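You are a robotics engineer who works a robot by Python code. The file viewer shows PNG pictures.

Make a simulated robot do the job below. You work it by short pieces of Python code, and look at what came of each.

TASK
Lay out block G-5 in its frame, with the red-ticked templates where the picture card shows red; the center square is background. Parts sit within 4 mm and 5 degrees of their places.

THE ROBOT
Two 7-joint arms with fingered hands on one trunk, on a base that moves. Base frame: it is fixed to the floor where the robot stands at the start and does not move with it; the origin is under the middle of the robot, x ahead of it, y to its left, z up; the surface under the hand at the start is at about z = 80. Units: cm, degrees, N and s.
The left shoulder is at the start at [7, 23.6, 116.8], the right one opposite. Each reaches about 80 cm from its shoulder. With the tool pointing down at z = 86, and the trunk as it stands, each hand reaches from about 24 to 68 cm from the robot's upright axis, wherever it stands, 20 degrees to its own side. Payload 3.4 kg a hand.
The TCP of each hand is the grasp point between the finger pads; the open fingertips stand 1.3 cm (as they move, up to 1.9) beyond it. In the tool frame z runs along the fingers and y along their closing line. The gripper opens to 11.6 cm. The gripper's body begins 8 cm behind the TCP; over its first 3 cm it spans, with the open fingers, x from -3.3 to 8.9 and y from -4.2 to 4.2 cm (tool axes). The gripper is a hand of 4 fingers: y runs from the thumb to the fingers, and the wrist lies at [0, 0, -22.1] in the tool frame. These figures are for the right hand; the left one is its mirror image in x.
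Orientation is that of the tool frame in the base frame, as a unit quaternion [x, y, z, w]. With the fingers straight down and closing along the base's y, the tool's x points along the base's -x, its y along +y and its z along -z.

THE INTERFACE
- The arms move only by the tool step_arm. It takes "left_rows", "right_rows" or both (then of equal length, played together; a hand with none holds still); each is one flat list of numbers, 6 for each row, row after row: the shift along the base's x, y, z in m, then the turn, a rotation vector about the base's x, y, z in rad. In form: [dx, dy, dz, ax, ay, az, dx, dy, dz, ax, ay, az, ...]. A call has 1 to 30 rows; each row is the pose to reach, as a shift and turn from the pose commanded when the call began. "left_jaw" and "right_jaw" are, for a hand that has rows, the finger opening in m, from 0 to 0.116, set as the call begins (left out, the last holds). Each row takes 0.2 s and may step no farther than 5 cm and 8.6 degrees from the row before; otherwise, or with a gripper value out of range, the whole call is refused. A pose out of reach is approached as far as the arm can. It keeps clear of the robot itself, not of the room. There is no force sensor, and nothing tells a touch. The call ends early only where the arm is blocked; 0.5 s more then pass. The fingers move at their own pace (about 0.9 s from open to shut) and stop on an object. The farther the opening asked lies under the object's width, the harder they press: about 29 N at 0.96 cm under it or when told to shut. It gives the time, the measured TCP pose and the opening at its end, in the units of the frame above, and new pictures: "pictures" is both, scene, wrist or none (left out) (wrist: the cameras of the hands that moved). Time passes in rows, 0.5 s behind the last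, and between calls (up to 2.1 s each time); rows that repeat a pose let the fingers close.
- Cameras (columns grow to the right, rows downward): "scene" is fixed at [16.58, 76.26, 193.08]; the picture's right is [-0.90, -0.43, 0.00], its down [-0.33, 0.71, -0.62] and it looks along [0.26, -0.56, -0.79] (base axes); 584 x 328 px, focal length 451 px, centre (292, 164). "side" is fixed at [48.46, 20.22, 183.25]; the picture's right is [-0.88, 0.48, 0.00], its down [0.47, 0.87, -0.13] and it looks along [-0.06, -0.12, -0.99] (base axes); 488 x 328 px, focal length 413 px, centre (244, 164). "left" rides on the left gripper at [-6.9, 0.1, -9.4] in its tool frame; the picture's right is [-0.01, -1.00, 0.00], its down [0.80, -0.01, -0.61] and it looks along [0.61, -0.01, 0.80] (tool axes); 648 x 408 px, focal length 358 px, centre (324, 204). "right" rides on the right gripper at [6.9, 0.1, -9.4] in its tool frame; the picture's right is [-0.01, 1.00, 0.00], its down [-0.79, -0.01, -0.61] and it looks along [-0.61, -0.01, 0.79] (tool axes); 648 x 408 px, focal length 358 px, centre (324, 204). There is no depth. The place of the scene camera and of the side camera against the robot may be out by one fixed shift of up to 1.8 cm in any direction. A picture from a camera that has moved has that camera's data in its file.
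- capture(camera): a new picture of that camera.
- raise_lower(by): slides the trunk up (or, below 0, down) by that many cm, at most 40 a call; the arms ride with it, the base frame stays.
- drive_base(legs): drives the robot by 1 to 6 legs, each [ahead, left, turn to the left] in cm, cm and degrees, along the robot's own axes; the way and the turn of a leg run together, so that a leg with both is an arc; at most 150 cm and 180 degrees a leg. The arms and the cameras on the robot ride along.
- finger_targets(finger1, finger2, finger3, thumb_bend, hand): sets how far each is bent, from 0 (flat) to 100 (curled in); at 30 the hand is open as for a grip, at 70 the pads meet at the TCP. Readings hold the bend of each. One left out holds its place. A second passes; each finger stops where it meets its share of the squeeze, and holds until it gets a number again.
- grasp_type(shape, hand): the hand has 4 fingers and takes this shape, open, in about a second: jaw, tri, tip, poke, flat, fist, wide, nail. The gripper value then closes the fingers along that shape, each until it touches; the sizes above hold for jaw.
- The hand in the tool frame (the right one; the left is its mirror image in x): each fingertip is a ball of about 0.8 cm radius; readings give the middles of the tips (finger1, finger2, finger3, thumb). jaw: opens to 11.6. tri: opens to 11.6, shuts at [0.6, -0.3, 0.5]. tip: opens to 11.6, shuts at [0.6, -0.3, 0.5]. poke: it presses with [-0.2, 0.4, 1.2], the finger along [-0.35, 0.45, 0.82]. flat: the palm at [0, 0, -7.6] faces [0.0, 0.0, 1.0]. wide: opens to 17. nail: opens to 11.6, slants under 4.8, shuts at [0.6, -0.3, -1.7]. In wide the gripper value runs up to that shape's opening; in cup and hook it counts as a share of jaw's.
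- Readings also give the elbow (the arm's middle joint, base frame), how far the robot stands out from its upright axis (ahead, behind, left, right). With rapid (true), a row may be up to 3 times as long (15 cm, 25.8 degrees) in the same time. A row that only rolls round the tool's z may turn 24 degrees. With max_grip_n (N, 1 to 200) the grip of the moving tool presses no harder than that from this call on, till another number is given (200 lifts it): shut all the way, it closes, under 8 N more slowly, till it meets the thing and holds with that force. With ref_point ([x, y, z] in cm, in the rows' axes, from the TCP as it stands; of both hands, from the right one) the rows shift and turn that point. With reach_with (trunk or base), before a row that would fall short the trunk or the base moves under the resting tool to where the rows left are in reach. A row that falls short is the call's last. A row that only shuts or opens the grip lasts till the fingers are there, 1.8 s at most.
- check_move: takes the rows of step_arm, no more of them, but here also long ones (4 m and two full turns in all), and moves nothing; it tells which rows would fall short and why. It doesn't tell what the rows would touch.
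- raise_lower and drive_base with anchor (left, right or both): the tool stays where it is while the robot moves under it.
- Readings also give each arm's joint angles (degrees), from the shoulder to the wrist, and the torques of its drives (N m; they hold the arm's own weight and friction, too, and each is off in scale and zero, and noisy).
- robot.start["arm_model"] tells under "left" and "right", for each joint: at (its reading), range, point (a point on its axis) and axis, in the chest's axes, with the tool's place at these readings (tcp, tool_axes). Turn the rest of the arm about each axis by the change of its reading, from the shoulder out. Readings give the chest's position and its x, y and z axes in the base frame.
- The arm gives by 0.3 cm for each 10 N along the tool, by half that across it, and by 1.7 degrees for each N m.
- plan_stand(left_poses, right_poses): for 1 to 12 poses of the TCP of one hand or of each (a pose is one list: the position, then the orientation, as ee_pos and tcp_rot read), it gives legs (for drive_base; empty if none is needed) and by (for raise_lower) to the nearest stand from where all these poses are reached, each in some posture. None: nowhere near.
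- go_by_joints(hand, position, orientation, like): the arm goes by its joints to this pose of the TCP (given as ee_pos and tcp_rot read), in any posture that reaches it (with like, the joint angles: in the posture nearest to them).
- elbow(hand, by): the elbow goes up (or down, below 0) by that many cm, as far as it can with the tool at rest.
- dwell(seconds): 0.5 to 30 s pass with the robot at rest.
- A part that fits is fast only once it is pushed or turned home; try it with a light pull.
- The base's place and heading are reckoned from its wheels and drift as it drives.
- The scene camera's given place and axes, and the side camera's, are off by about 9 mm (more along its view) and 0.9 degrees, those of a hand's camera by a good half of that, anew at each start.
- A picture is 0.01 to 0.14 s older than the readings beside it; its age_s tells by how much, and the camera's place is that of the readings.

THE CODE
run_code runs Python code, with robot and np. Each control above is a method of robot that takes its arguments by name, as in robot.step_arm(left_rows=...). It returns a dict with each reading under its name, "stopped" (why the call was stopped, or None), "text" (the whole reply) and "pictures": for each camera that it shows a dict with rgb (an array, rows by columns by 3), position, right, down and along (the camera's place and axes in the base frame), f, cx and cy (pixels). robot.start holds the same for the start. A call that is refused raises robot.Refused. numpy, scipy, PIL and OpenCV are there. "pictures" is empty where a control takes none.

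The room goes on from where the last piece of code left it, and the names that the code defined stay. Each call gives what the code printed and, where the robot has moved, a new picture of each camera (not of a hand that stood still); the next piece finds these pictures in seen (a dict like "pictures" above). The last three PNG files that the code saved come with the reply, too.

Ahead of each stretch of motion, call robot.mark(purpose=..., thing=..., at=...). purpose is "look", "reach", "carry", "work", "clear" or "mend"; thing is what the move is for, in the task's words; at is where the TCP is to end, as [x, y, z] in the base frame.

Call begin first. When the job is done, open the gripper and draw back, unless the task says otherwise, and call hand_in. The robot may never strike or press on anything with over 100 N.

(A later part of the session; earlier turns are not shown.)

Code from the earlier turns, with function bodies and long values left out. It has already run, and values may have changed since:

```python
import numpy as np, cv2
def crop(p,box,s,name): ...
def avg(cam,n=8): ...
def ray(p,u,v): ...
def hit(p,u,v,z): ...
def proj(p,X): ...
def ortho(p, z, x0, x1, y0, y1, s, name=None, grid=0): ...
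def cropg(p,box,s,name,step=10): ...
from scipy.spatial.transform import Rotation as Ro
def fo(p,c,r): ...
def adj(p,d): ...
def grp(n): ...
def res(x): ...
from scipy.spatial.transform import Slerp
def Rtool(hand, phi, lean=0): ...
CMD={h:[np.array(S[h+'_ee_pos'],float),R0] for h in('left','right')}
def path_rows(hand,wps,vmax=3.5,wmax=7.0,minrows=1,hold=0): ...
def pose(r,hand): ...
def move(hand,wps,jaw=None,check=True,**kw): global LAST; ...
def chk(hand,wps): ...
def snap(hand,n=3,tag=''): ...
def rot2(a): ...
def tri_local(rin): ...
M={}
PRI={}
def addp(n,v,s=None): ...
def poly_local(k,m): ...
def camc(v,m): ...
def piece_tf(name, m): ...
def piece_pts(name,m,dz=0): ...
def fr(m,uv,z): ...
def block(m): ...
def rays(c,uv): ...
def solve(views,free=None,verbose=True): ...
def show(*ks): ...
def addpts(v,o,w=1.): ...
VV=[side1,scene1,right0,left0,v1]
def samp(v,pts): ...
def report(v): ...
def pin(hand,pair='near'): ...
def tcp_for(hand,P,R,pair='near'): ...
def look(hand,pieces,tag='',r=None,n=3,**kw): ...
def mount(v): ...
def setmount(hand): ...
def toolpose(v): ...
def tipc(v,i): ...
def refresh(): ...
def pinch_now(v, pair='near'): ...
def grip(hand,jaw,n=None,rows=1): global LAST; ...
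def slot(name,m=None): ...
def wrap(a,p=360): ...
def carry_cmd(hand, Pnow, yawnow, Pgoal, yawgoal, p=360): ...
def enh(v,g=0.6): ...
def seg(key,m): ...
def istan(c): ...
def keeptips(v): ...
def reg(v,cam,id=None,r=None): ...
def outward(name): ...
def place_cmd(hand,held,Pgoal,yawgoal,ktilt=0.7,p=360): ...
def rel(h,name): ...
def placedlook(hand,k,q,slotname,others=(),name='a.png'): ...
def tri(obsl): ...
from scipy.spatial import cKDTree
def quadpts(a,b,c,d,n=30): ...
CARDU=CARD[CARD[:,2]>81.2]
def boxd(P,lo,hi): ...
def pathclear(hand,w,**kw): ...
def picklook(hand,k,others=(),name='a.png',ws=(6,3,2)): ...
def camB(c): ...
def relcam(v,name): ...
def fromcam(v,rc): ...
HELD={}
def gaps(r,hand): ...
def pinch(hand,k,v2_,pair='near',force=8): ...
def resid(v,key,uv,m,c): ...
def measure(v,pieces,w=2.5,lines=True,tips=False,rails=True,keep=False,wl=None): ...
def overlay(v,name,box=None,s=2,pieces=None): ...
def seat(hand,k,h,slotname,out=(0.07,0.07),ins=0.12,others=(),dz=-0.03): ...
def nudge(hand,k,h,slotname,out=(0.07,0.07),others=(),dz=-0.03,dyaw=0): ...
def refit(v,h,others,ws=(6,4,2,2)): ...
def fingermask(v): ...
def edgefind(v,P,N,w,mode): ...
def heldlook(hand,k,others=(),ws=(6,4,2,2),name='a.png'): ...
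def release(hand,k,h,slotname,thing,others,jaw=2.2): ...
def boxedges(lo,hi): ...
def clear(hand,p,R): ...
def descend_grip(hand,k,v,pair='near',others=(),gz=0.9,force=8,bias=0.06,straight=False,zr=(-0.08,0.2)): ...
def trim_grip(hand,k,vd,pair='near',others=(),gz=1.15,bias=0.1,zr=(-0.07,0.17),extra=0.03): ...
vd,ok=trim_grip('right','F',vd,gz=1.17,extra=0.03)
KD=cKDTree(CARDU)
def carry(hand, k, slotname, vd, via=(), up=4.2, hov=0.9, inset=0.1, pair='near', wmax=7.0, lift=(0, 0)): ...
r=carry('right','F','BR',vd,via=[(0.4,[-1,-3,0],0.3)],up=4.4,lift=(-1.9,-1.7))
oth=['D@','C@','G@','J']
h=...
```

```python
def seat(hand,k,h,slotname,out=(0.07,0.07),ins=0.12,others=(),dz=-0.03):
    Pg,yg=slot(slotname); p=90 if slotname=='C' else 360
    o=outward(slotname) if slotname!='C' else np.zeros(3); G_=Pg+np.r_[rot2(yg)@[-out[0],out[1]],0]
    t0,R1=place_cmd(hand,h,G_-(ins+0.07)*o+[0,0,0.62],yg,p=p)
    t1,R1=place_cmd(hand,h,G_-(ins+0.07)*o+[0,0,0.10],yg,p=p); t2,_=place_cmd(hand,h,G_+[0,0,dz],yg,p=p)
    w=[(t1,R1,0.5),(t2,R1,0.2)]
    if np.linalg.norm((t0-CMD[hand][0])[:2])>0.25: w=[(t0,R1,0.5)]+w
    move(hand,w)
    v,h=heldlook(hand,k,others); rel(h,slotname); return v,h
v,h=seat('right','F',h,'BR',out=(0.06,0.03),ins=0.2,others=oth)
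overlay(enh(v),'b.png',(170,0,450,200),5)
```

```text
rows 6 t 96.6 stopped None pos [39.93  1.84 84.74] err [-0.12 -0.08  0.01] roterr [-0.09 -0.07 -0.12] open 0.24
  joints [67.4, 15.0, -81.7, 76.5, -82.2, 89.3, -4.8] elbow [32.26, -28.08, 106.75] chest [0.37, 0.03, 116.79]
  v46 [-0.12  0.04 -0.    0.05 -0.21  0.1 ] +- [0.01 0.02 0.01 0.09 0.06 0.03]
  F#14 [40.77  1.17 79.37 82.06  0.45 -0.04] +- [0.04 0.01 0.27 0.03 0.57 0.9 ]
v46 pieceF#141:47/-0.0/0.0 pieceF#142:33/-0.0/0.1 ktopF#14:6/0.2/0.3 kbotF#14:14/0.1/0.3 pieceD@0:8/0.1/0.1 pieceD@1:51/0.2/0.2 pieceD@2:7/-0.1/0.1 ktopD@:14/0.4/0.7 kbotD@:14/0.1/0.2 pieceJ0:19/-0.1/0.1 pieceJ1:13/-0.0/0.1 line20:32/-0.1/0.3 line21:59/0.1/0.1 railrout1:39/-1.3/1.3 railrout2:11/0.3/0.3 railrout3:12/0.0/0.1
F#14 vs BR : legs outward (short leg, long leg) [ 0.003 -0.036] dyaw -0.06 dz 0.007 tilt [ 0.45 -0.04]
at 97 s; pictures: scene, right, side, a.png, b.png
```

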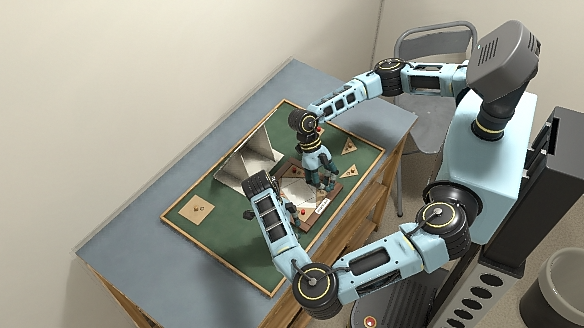

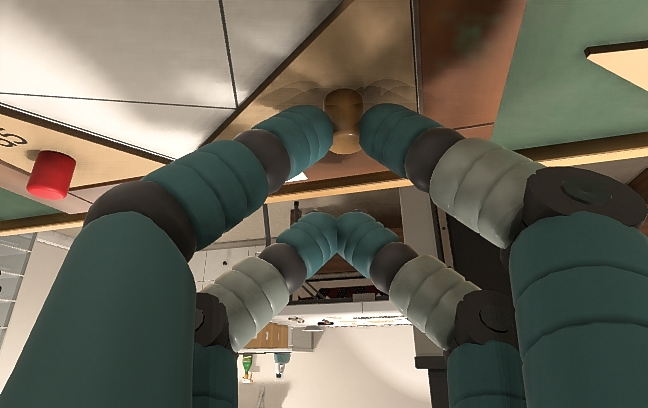

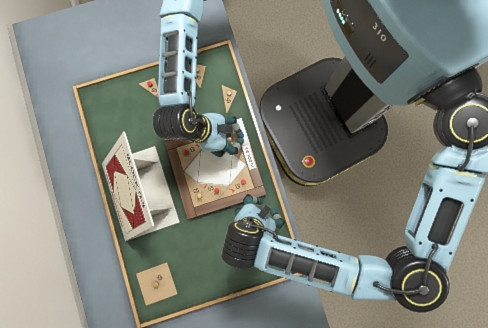

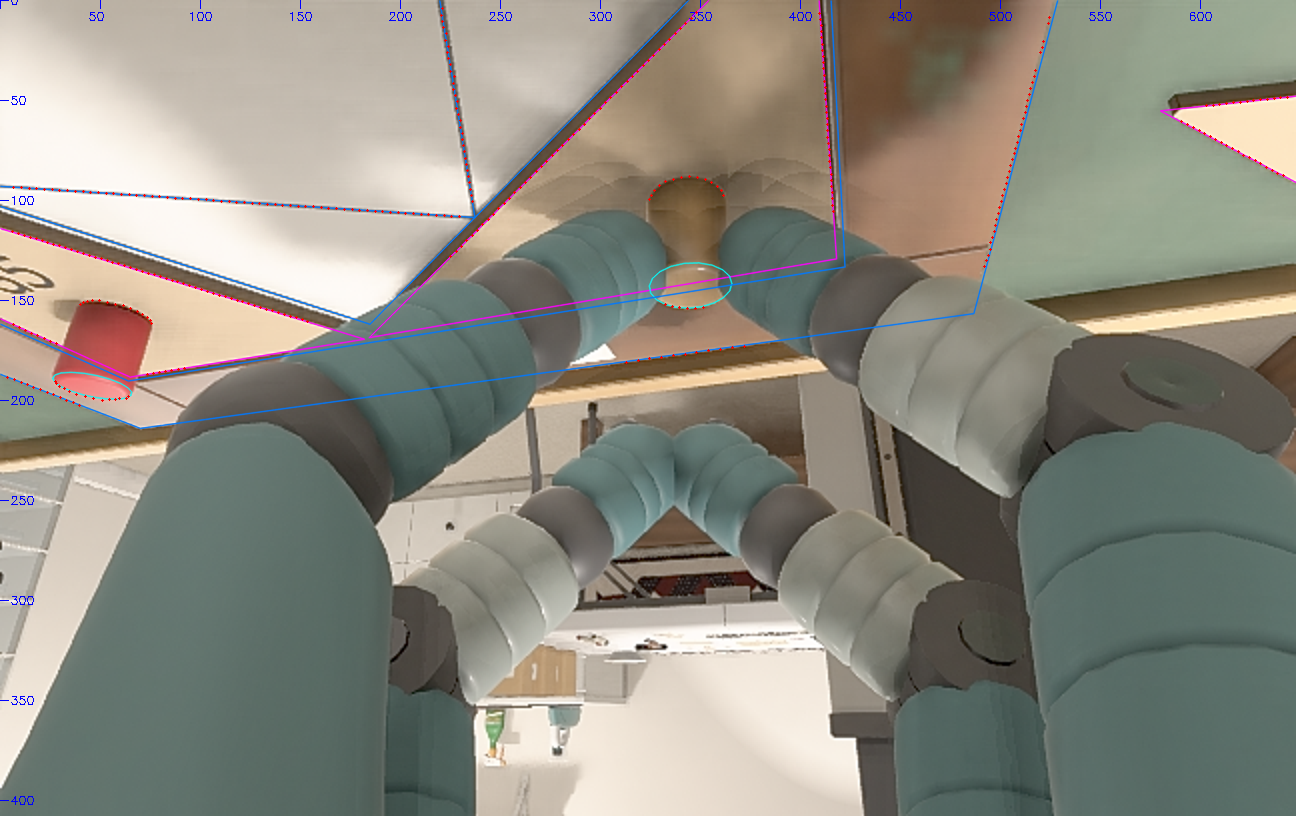

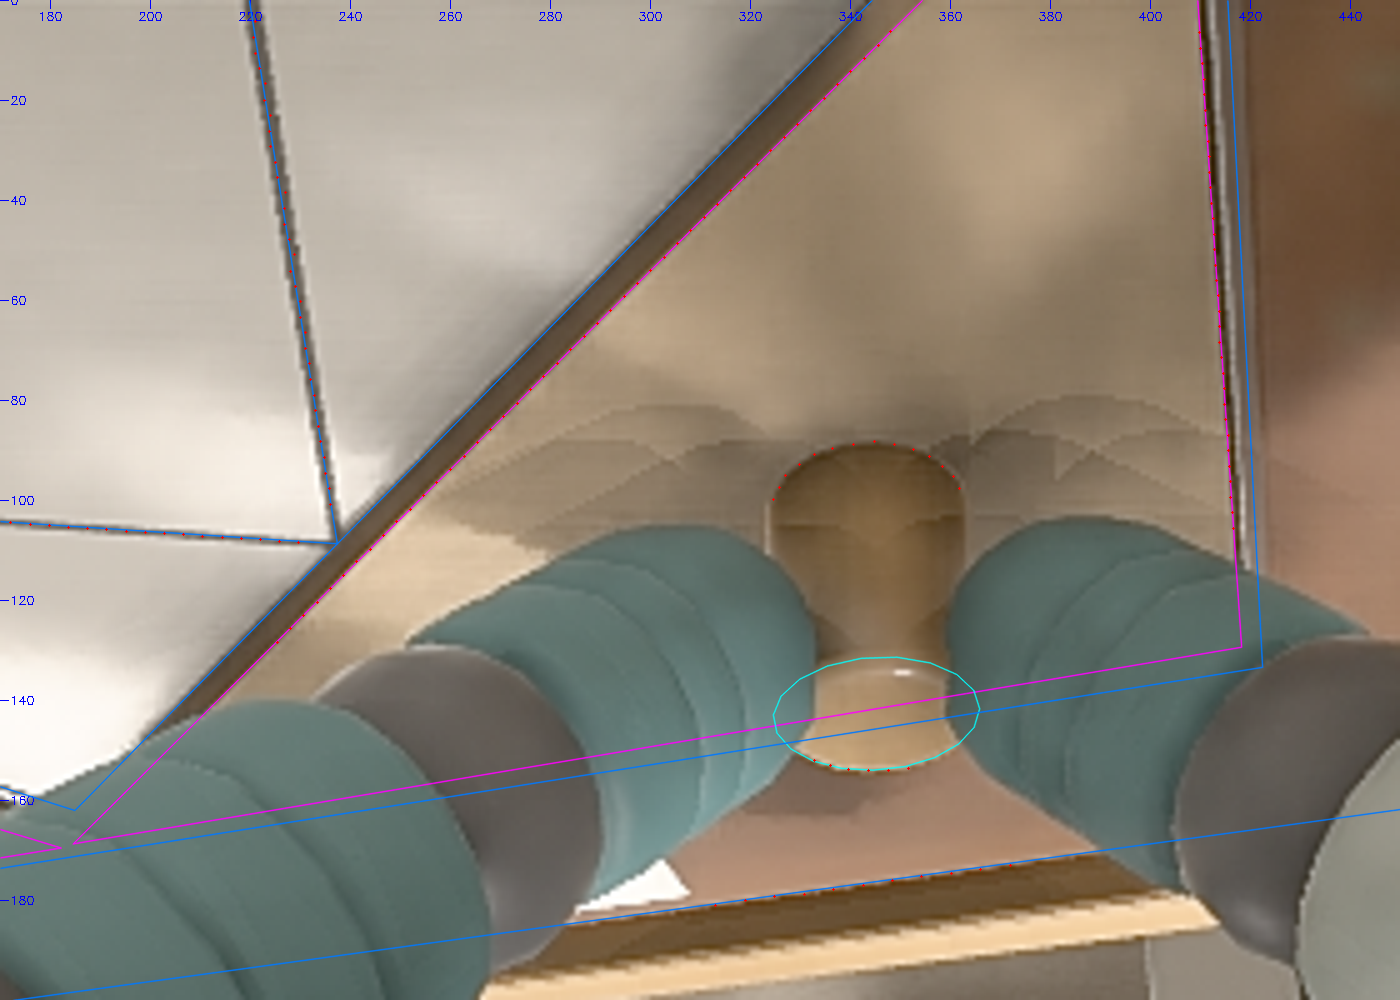

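```python
v,h=nudge('right','F',h,'BR',out=(0.085,0.085),others=oth,dz=0.0)
Pg,yg=slot('BR'); d=rot2(-yg)@(M[h][:2]-Pg[:2])
if min(-d[0],d[1])>0.02 and abs(M[h][3]-Pg[2])<0.1:
    v=release('right','F',h,'BR',"large plain G5 template in the near-right corner",oth)
```

```text
rows 1 t 97.6 stopped None pos [39.74  1.79 84.98] err [-0.17 -0.07  0.26] roterr [ 0.04  0.01 -0.21] open 0.26
  joints [67.3, 15.4, -81.7, 77.1, -82.2, 89.3, -4.5] elbow [32.18, -27.85, 106.94] chest [0.37, 0.03, 116.78]
  v47 [-0.3   0.03 -0.02 -0.08 -0.24  0.04] +- [0.01 0.02 0.01 0.09 0.05 0.03]
  F#15 [40.59  1.14 79.19 82.1   0.11 -0.22] +- [0.04 0.01 0.27 0.03 0.57 0.9 ]
v47 pieceF#151:48/-0.0/0.1 pieceF#152:32/-0.0/0.2 ktopF#15:8/0.2/0.3 kbotF#15:14/0.5/0.5 pieceD@0:6/0.1/0.1 pieceD@1:51/0.2/0.2 pieceD@2:21/-0.0/0.1 ktopD@:13/0.4/0.7 kbotD@:14/0.1/0.2 pieceJ0:20/-0.1/0.1 pieceJ1:14/0.1/0.1 line11:45/0.3/0.3 line20:31/-0.2/0.4 line21:59/0.0/0.1 railrout1:33/-1.6/1.6 railrout2:12/0.3/0.3 railrout3:10/0.1/0.1
F#15 vs BR : legs outward (short leg, long leg) [0.062 0.131] dyaw -0.25 dz 0.042 tilt [ 0.11 -0.22]
t 99.0 None open 2.02 [62.0, 63.0, 63.0, 63.0] [[1.91, 2.01, 0.47], [-1.87, 1.96, 0.53], [-1.95, -1.8, 0.55], [1.91, -1.87, 0.49]] [39.7, 1.58, 84.67]
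F@ vs BR : legs outward (short leg, long leg) [0.134 0.136] dyaw -0.1 
v48 pieceF@0:12/-0.3/0.3 pieceF@1:41/-0.1/0.1 pieceF@2:31/-0.1/0.1 ktopF@:14/-0.6/0.6 kbotF@:14/0.6/0.7 pieceD@0:7/-0.0/0.1 pieceD@1:45/0.2/0.2 ktopD@:10/1.7/1.7 kbotD@:10/-0.3/0.9 pieceJ0:20/-0.2/0.2 pieceJ1:14/-0.3/0.3 line11:9/-0.6/0.6 line21:59/0.7/0.7 railrout1:43/0.5/0.5 railrout2:22/0.6/0.8 railrout3:9/0.3/0.3
(np.float64(2.28), np.float64(2.16))
at 99 s; pictures: scene, right, side, a.png, b.png
```

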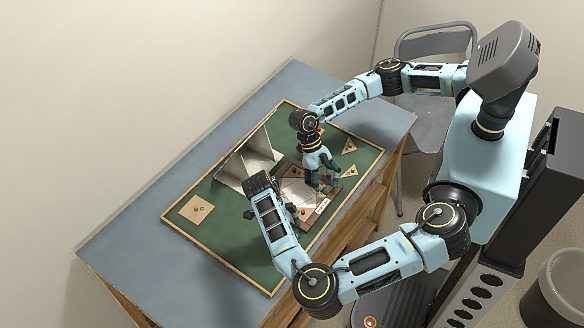

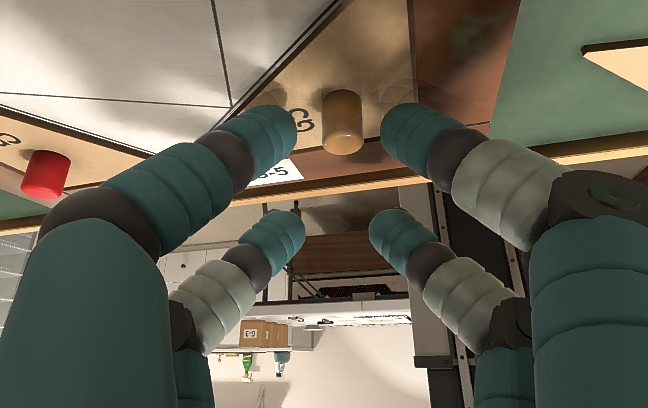

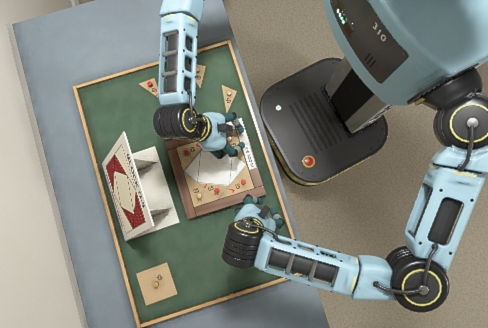

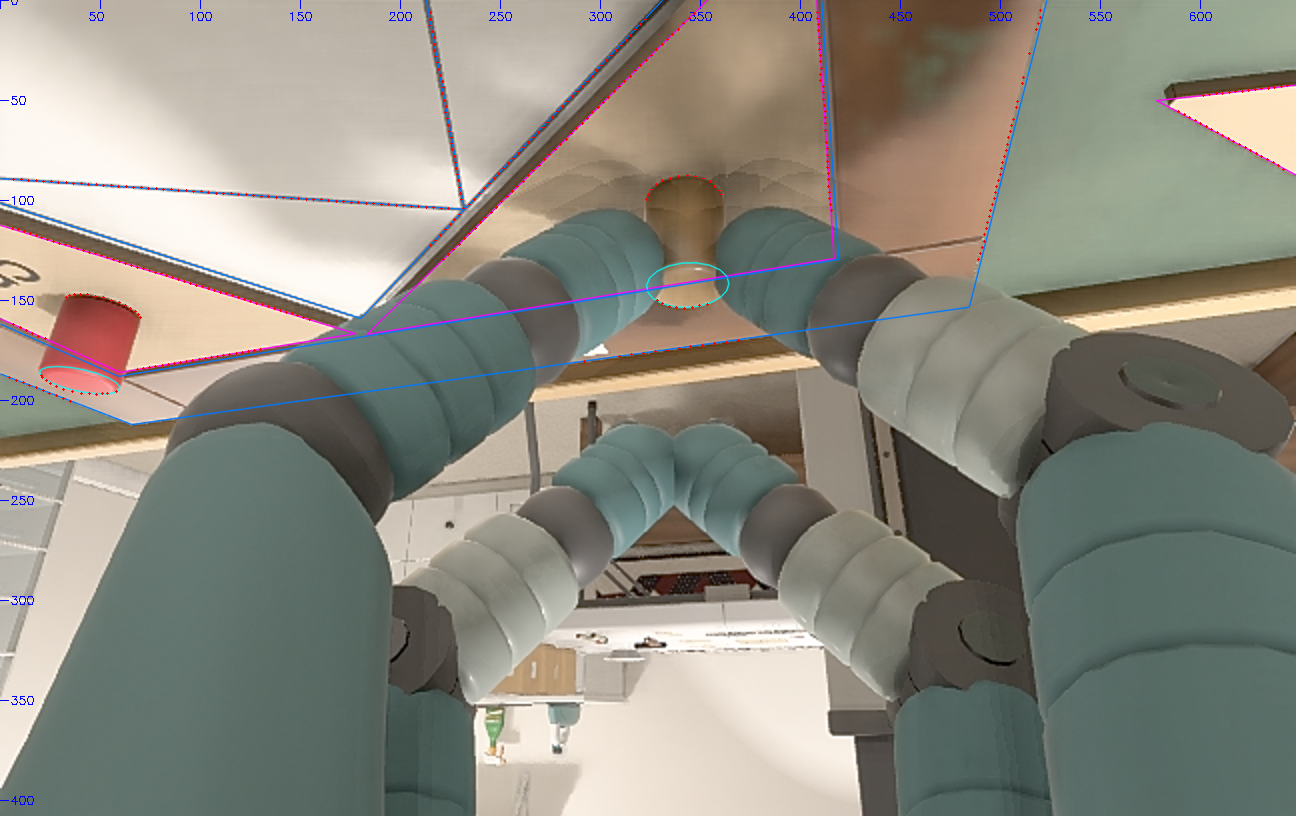

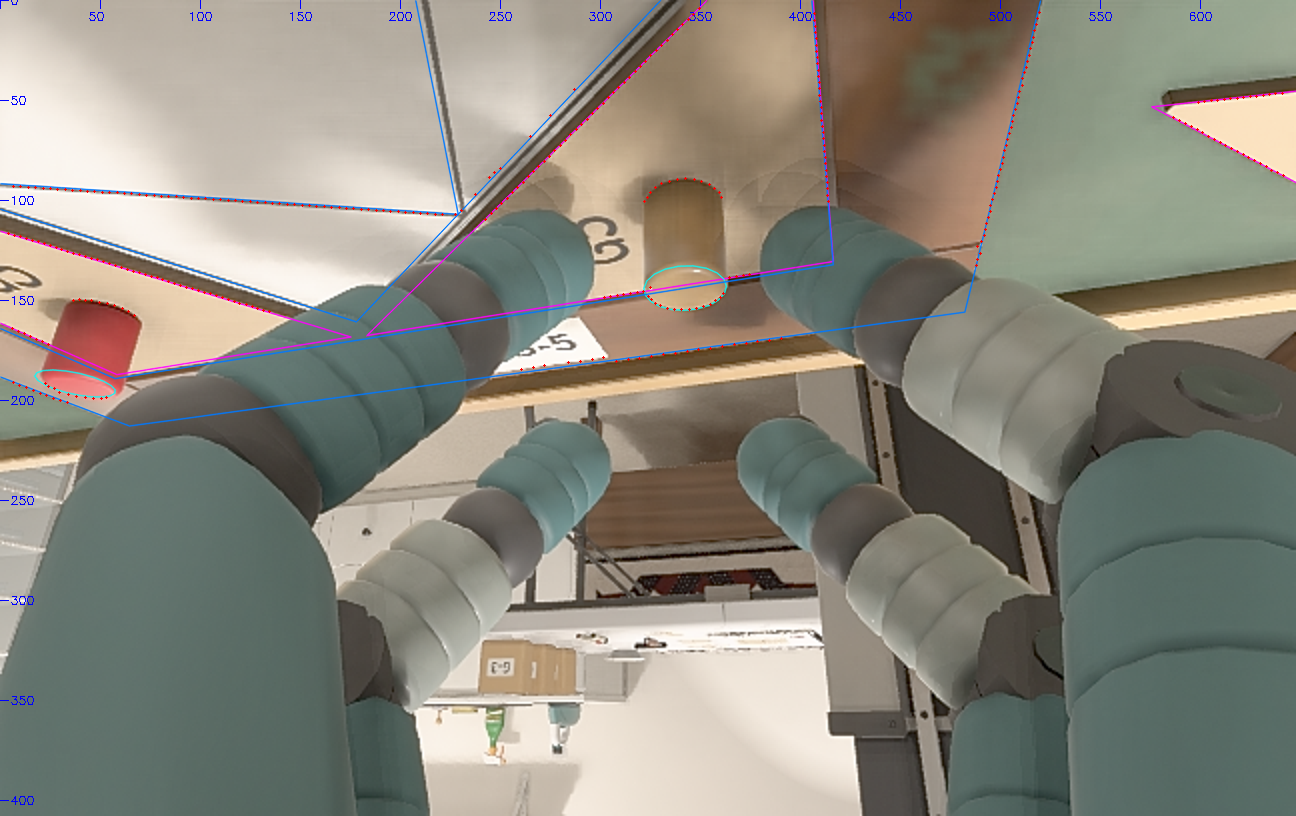

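```python
M[v['id']]=M['v47'].copy()*0.5
for w_ in(8,5,3,2):
    measure(v,['F@',*oth],w=w_); solve([v],free=[v['id'],'F@'])
rel('F@','BR'); report(v)
def placedlook(hand,k,q,slotname,others=(),name='a.png'):
    n=k+'@'; addp(n,q[:3],[1,1,5]); v=look(hand,[],n,n=4); VV.append(v); refresh()
    for w_ in(8,5,3):
        measure(v,[n,*others],w=w_); solve([v],free=[v['id']])
    for w_ in(4,2,2):
        measure(v,[n,*others],w=w_,wl=2); solve([v],free=[v['id'],n])
    rel(n,slotname); report(v); overlay(enh(v),name); return v
Rg=Rtool('right',335,15); tg=tcp_for('right',[*M['J'][:2],M['zp'][0]+1.17],Rg); t0,R_=CMD['right']
w=[(t0+[0,0,2.8],R_,2.0),(tg+[0,0,4],Rg,3.2),(tg+[0,0,2.8],Rg,2)]
print(chk('right',w+[(tg,Rg)]))
robot.mark(purpose="reach",thing="small plain G5 template (right)",at=[float(a) for a in tg+[0,0,2.8]])
r=move('right',w); print(r['right_fingertips'])
vJ=picklook('right','J',['F@','D@'],ws=(8,5,3,2))
```

```text
F@ vs BR : legs outward (short leg, long leg) [0.061 0.079] dyaw -0.08 
v48 pieceF@0:12/0.0/0.1 pieceF@1:41/0.0/0.1 pieceF@2:31/-0.0/0.1 ktopF@:14/0.1/0.3 kbotF@:14/0.3/0.3 pieceD@0:7/0.1/0.1 pieceD@1:46/0.2/0.2 ktopD@:11/1.6/1.6 kbotD@:14/0.2/0.3 pieceJ0:20/-0.1/0.1 pieceJ1:13/0.0/0.1 line11:9/0.3/0.3 line20:33/-0.4/0.4 line21:60/0.0/0.1 railrout1:39/-1.6/1.6 railrout2:15/0.4/0.4 railrout3:10/0.1/0.1
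every row is in reach
right fingertips at the last pose, as now bent (base frame): [[34.1, -11.5, 82.0], [30.8, -9.9, 83.0], [32.4, -6.5, 83.0], [35.7, -8.0, 82.0]]
rows 8 t 101.1 stopped None pos [33.49 -9.07 85.74] err [-0.11 -0.14 -0.07] roterr [-0.02  0.07 -0.04] open 2.02
  joints [67.8, 42.4, -84.6, 117.2, -94.1, 86.5, 8.6] elbow [27.6, -40.05, 108.94] chest [0.35, -0.02, 116.78]
[[1.91, 2.01, 0.47], [-1.87, 1.96, 0.53], [-1.87, -1.97, 0.45], [1.91, -1.87, 0.49]]
  J [35.14 -9.66 38.04] +- [0.01 0.01 0.08]
  v49 [-0.24 -0.01  0.09 -0.06 -0.11  0.06] +- [0.03 0.03 0.02 0.13 0.12 0.06]
moved [-0.01 -0.   -0.09] pinch [35.06 -9.65 84.75]
v49 pieceJ0:52/-0.3/0.3 pieceJ1:55/-0.1/0.1 pieceJ2:36/-0.0/0.1 ktopJ:12/-0.3/0.5 kbotJ:14/0.2/0.5 pieceF@0:11/0.0/0.1 pieceF@2:18/-0.1/0.1 railrout2:39/0.1/0.1
at 101 s; pictures: scene, right, side, a.png
```

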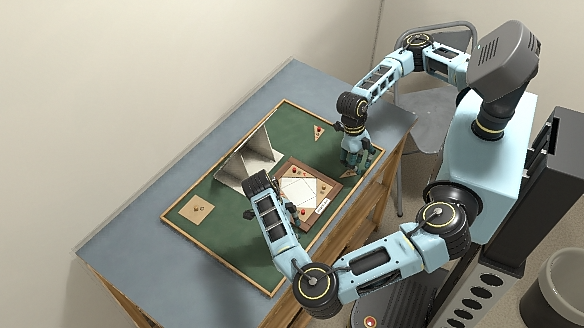

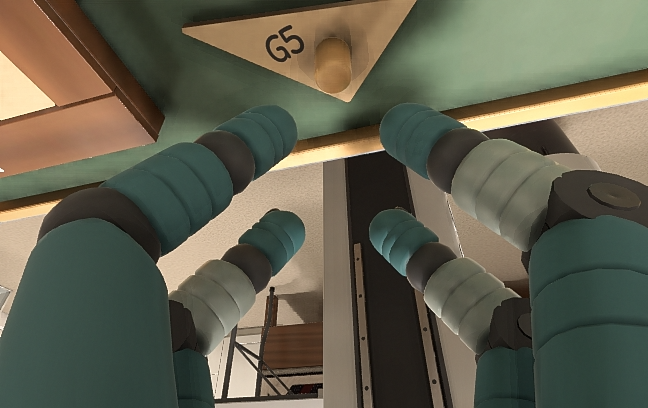

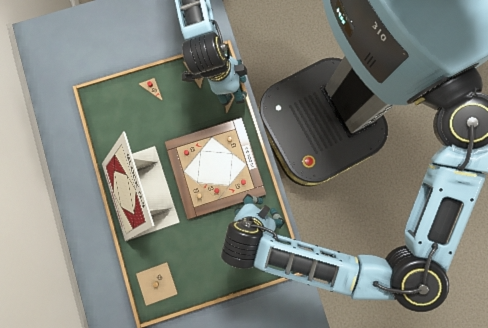

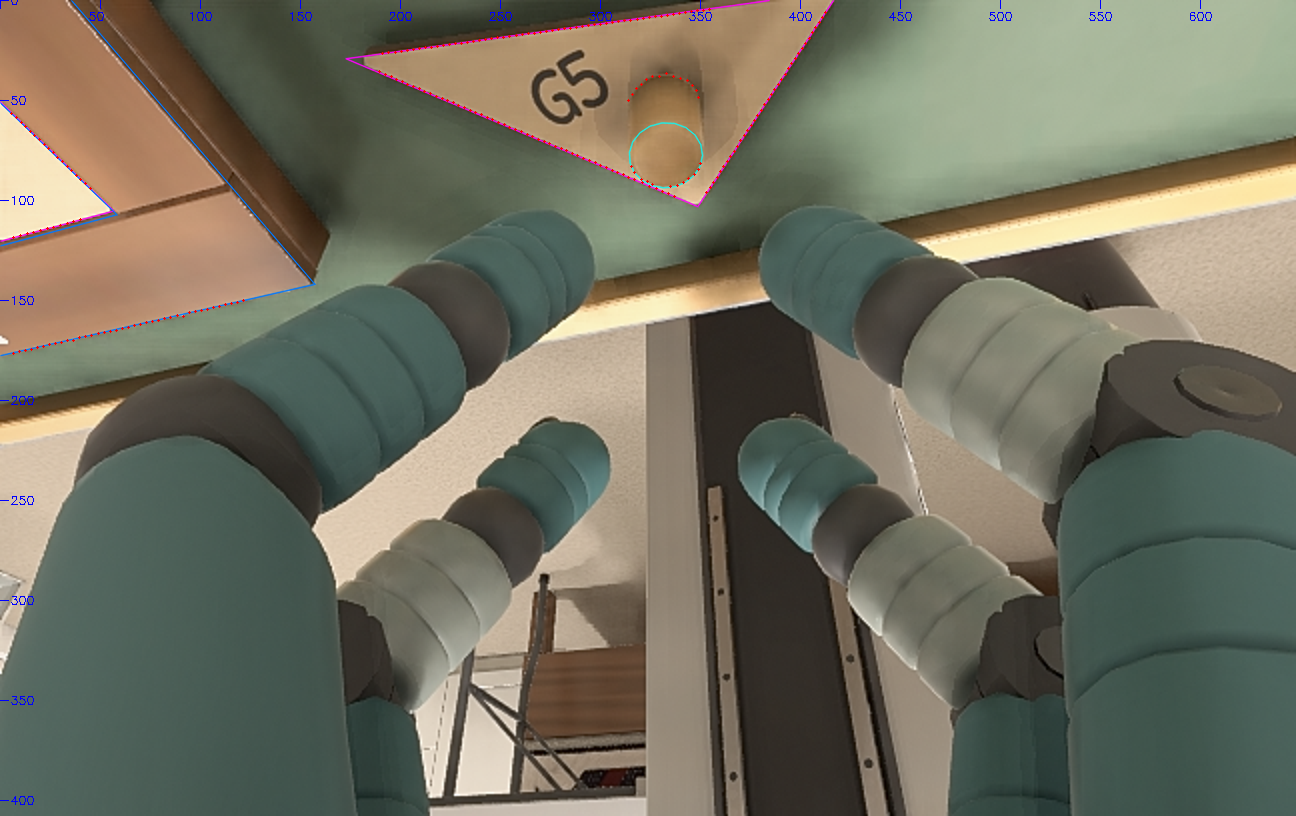

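```python
vE=picklook('left','E',['D@','C@'],name='b.png',ws=(8,5,3,2))
robot.mark(purpose="reach",thing="small plain G5 template (left)",at=[float(a) for a in CMD['left'][0]-[0,0,3]])
vd,ok=descend_grip('left','E',vE,gz=0.96,bias=0.05,others=['D@','C@'],zr=(-0.04,0.2)); print(ok)
```

```text
E [44.02 21.41 93.13] +- [0.   0.   0.08]
  v50 [-0.18 -0.08 -0.02  0.02  0.12 -0.07] +- [0.02 0.02 0.02 0.08 0.08 0.05]
moved [ 0. -0.  0.] pinch [43.91 21.34 84.92]
v50 pieceE0:43/-0.0/0.2 pieceE1:57/-0.0/0.1 pieceE2:31/-0.0/0.1 ktopE:14/-0.2/0.3 kbotE:12/0.3/0.3 pieceD@0:51/-0.3/0.3 pieceD@1:33/0.0/0.1 kbotD@:6/-0.3/0.3 pieceC@1:22/-0.4/0.4 pieceC@2:36/-0.1/0.1 kbotC@:7/0.1/0.1 line20:22/-0.1/0.2 line21:23/0.2/0.2 railrout1:25/0.1/0.3 railrout2:11/0.4/0.4
rows 4 t 102.4 stopped None pos [42.57 20.9  82.93] err [-0.17  0.06  0.21] roterr [ 0.    0.18 -0.13] open 2.11
  joints [63.7, 48.8, -77.6, 92.0, -89.0, 90.9, -23.6] elbow [25.36, 42.33, 108.37] chest [0.23, 0.07, 116.9]
pinch error [0.   0.2  0.07] edge pts 97
  v51 [-0.2  -0.03 -0.06 -0.02  0.01 -0.06] +- [0.02 0.02 0.02 0.08 0.08 0.04]
v51 pieceE0:21/-0.0/0.2 pieceE1:60/0.0/0.1 pieceE2:16/0.0/0.1 ktopE:14/-0.1/0.2 kbotE:14/0.2/0.4 pieceD@0:34/-0.5/0.5 pieceD@1:28/-0.0/0.1 pieceC@1:7/-0.3/0.3 pieceC@2:21/-0.0/0.1 line20:13/-0.0/0.1 line21:19/0.1/0.2 railrout1:13/0.4/0.4
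t 104.3 None open 0.95 [70.0, 71.0, 72.0, 64.0] [[-1.9, 0.81, 0.43], [1.91, 0.68, 0.38], [1.86, -0.43, 0.43], [-1.79, -1.43, 0.38]] [42.65, 20.97, 82.91]
gaps near, far (np.float64(0.64), np.float64(-0.49))
True
at 104 s; pictures: scene, left, side, b.png, a.png
```

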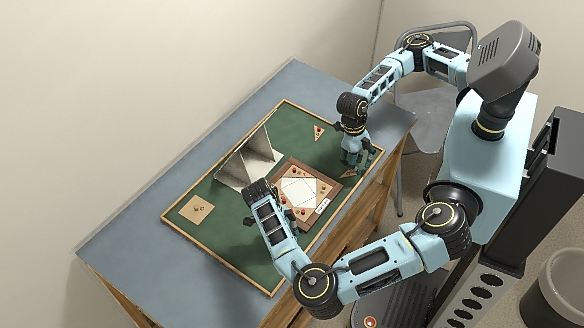

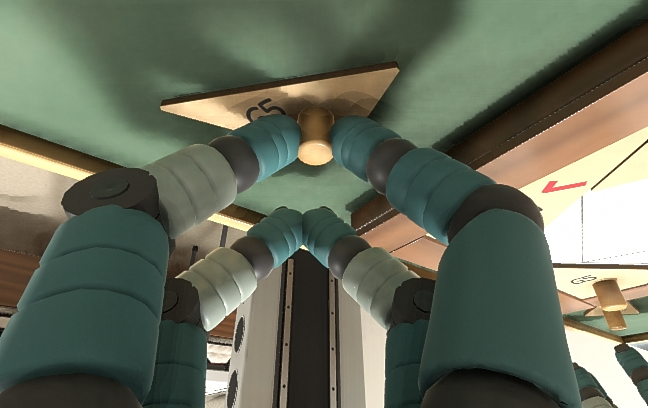

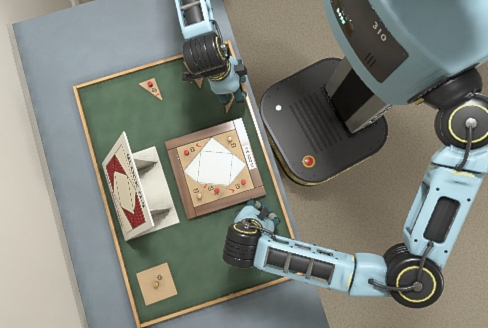

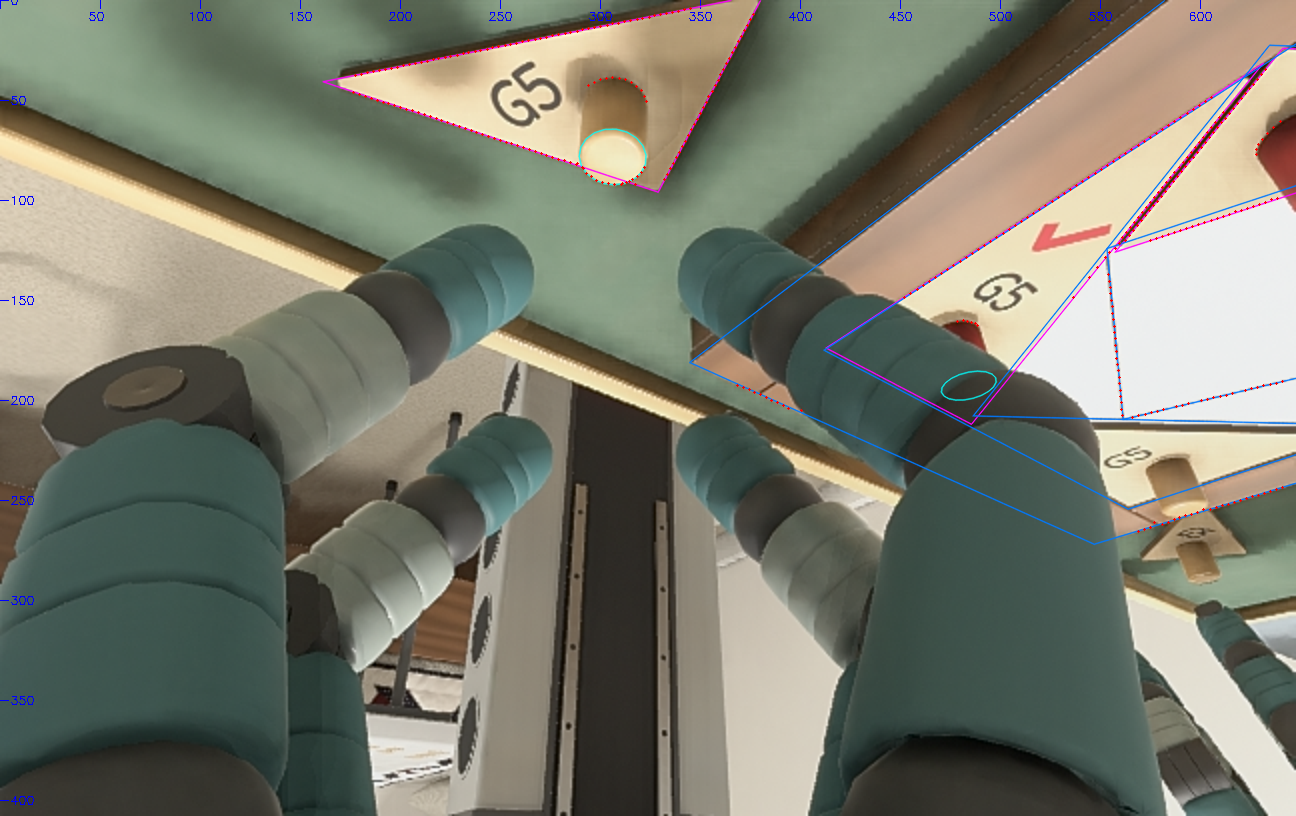

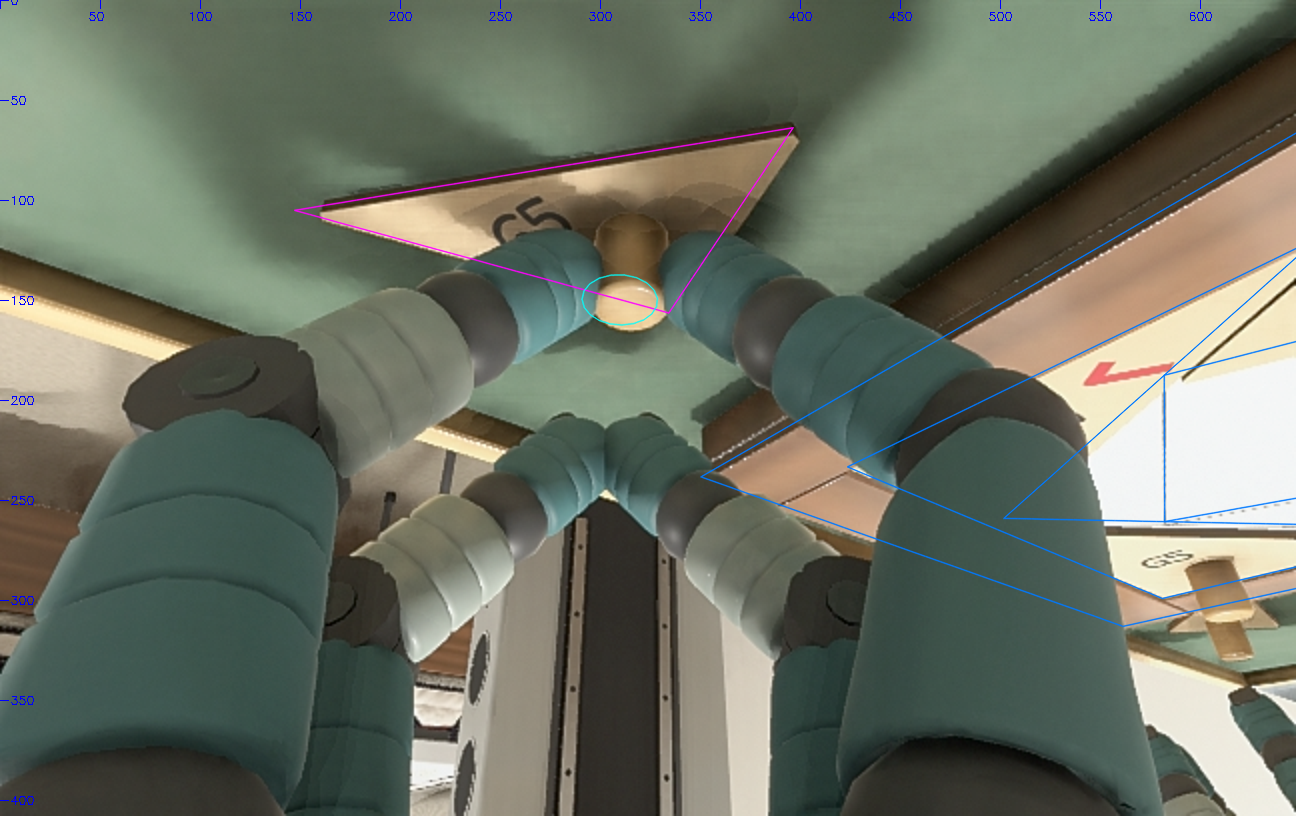

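```python
robot.mark(purpose="carry",thing="small plain G5 template to the far triangle of the block",at=[float(a) for a in tcp_for('left',slot('T')[0]+[0,0,1.0],Rtool('left',135,20))])
r=carry('left','E','T',vd,up=4.5,inset=0.15)
oth=['B@','G@','C@','F@','D@']
if r: v,h=heldlook('left','E',oth); rel(h,'T'); overlay(enh(v),'b.png',(140,20,420,200),5)
```

```text
shift in grip [-0.01 -0.21  0.33]
card clearance hand 5.6 piece 7.7 every row is in reach
rows 5 t 105.8 stopped None pos [42.73 20.86 86.69] err [-0.01  0.02  0.01] roterr [-0.11  0.16 -0.11] open 0.93
  joints [66.6, 50.2, -75.5, 95.1, -86.4, 94.9, -21.4] elbow [25.44, 42.73, 109.75] chest [0.25, -0.01, 116.83]
gaps (np.float64(0.8), np.float64(-0.29))
rows 19 t 110.1 stopped None pos [52.89  2.49 84.9 ] err [-0.03  0.01  0.09] roterr [ 0.2  -0.05  0.1 ] open 0.91
  joints [65.8, 26.8, -78.7, 91.1, -117.8, 71.3, 108.0] elbow [30.92, 33.53, 106.75] chest [0.45, 0.0, 116.84]
gaps (np.float64(0.8), np.float64(-0.34))
  v54 [-0.    0.12 -0.01 -0.06  0.19  0.03] +- [0.01 0.02 0.01 0.09 0.06 0.04]
  E#16 [  52.13    3.75 -156.6    82.77    0.38   -0.05] +- [0.05 0.04 0.69 0.07 0.95 0.8 ]
v54 pieceE#161:27/0.0/0.1 pieceE#162:14/-0.0/0.1 ktopE#16:11/-0.3/0.6 kbotE#16:13/-0.3/0.7 pieceB@0:50/-0.0/0.1 pieceB@1:21/-0.2/0.2 pieceB@2:4/-0.0/0.0 ktopB@:12/-0.0/0.4 pieceG@0:38/0.1/0.1 pieceG@1:24/0.1/0.1 pieceG@2:22/-0.0/0.1 pieceC@0:15/-0.0/0.1 pieceC@1:10/-0.7/0.7 line20:35/0.0/0.1 line22:9/-0.7/0.7 line23:51/0.1/0.1 railrout0:40/-0.1/0.3 railrout1:29/0.0/0.1
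E#16 vs T : legs outward (short leg, long leg) [-0.093 -0.333] dyaw 0.27 dz 0.715 tilt [ 0.38 -0.05]
at 110 s; pictures: scene, left, side, a.png, b.png
```

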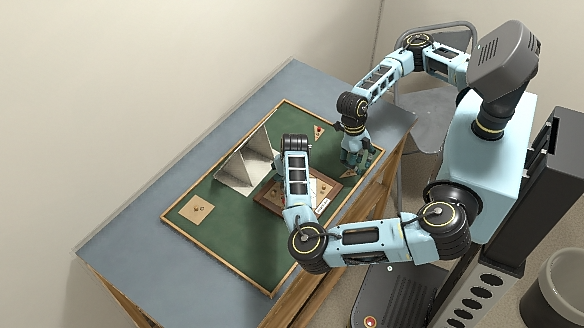

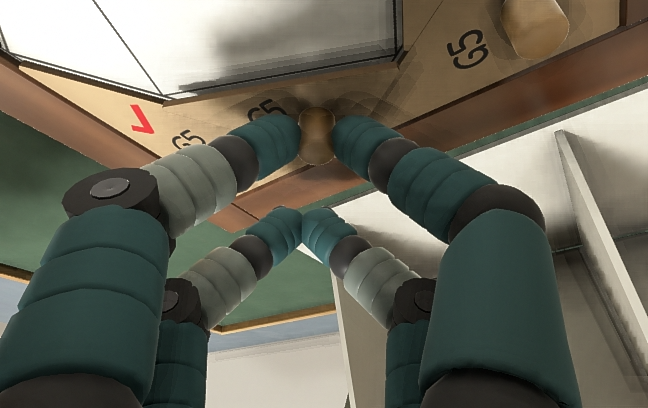

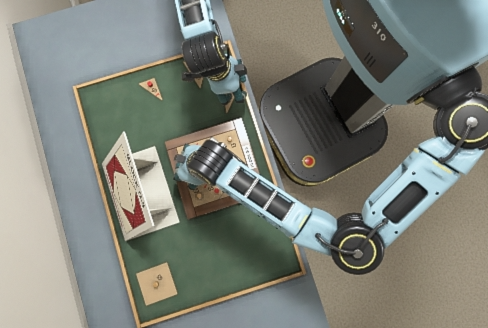

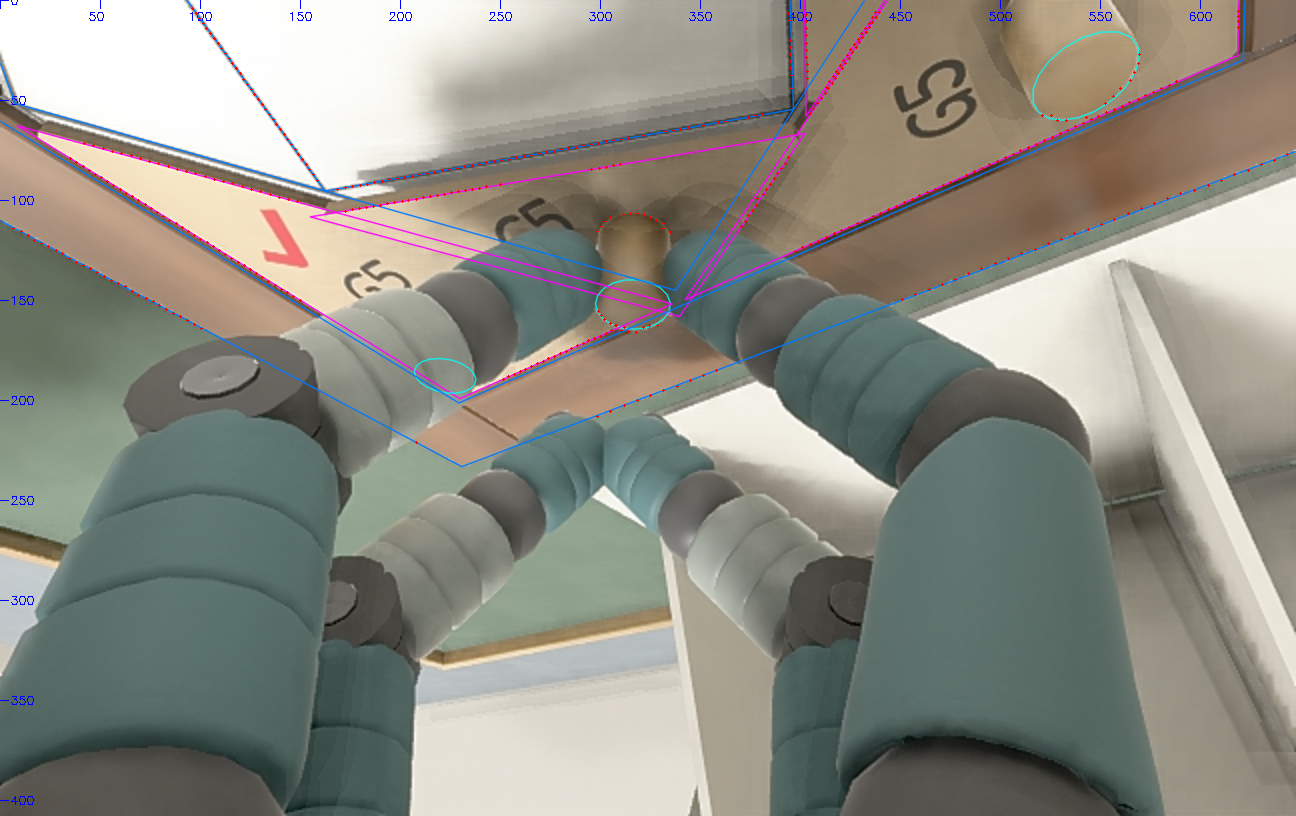

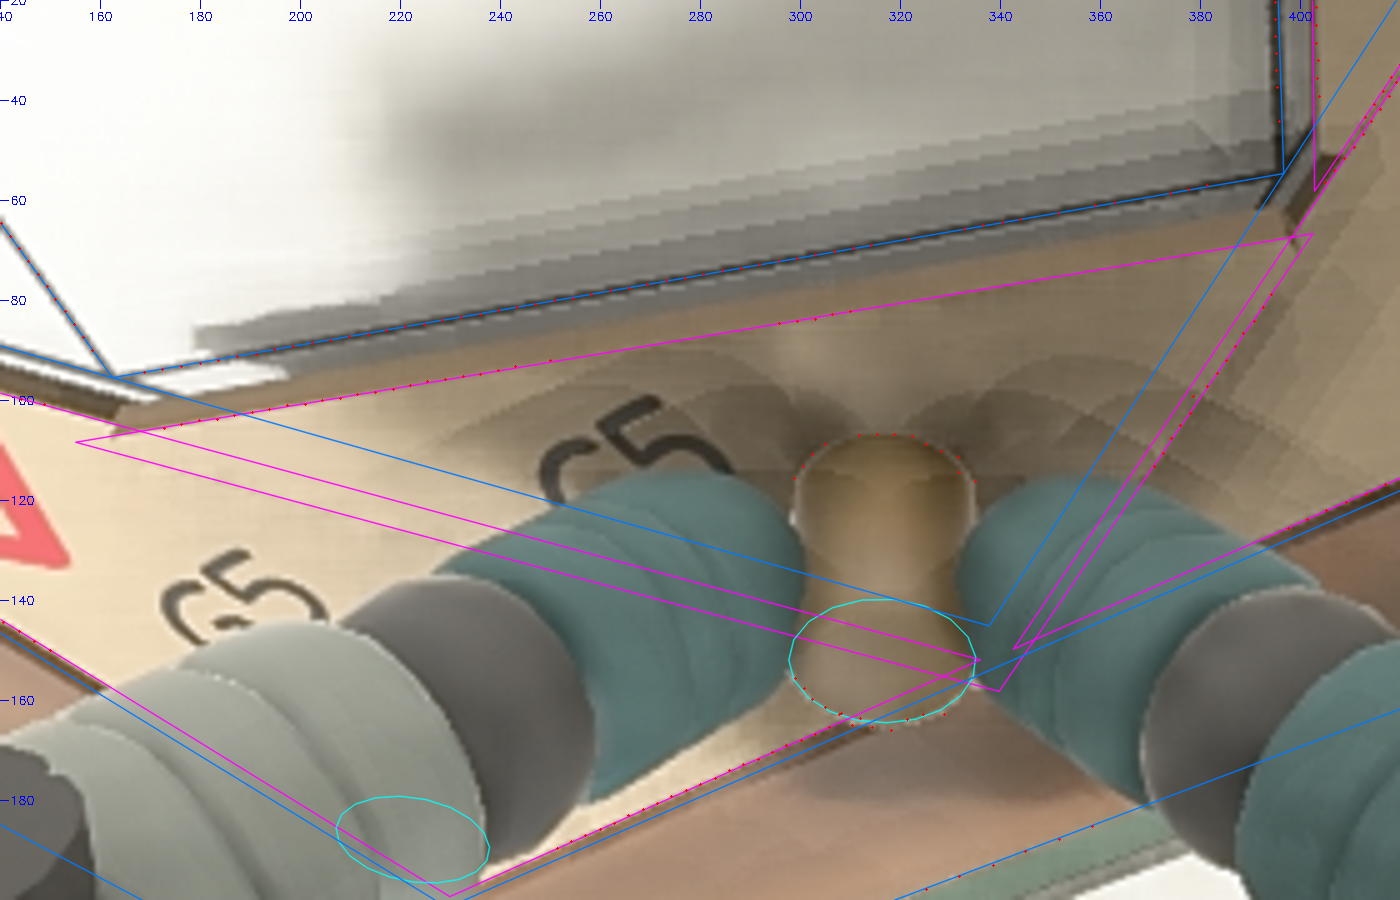

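```python
print(np.round(PRI[h][0],2),np.round(M[h],2))
v,h=seat('left','E',h,'T',out=(0.11,0.11),ins=0.17,others=oth); overlay(enh(v),'b.png',(140,20,420,200),5)
```

```text
[  52.11    3.76 -156.52   82.77    0.48   -0.05] [  52.13    3.75 -156.6    82.77    0.38   -0.05]
rows 5 t 111.3 stopped None pos [53.14  2.14 84.18] err [-0.13 -0.02  0.11] roterr [ 0.11 -0.22 -0.06] open 0.91
  joints [65.1, 26.1, -78.9, 89.5, -118.0, 69.9, 106.8] elbow [30.67, 32.88, 106.58] chest [0.45, 0.0, 116.84]
  v55 [ 0.04  0.05  0.11 -0.03  0.15  0.1 ] +- [0.02 0.02 0.02 0.08 0.1  0.04]
  E#17 [  52.44    3.45 -157.38   82.01   -0.39   -0.18] +- [0.03 0.03 0.57 0.04 0.78 0.66]
v55 pieceE#170:15/0.0/0.1 pieceE#171:60/0.0/0.1 pieceE#172:16/0.0/0.1 ktopE#17:11/-0.7/0.8 kbotE#17:14/0.2/0.7 pieceB@0:49/-0.0/0.2 pieceB@1:23/-0.1/0.1 ktopB@:13/-0.8/1.1 pieceG@0:38/0.1/0.1 pieceG@1:26/0.1/0.1 pieceG@2:32/-0.0/0.1 ktopG@:5/1.5/1.5 pieceC@0:15/0.0/0.1 pieceC@1:11/-0.6/0.6 line20:38/0.0/0.1 line22:9/-1.1/1.1 railrout0:32/-0.2/0.4 railrout1:28/0.0/0.2
E#17 vs T : legs outward (short leg, long leg) [0.075 0.068] dyaw -0.51 dz -0.043 tilt [-0.39 -0.18]
at 111 s; pictures: scene, left, side, a.png, b.png
```

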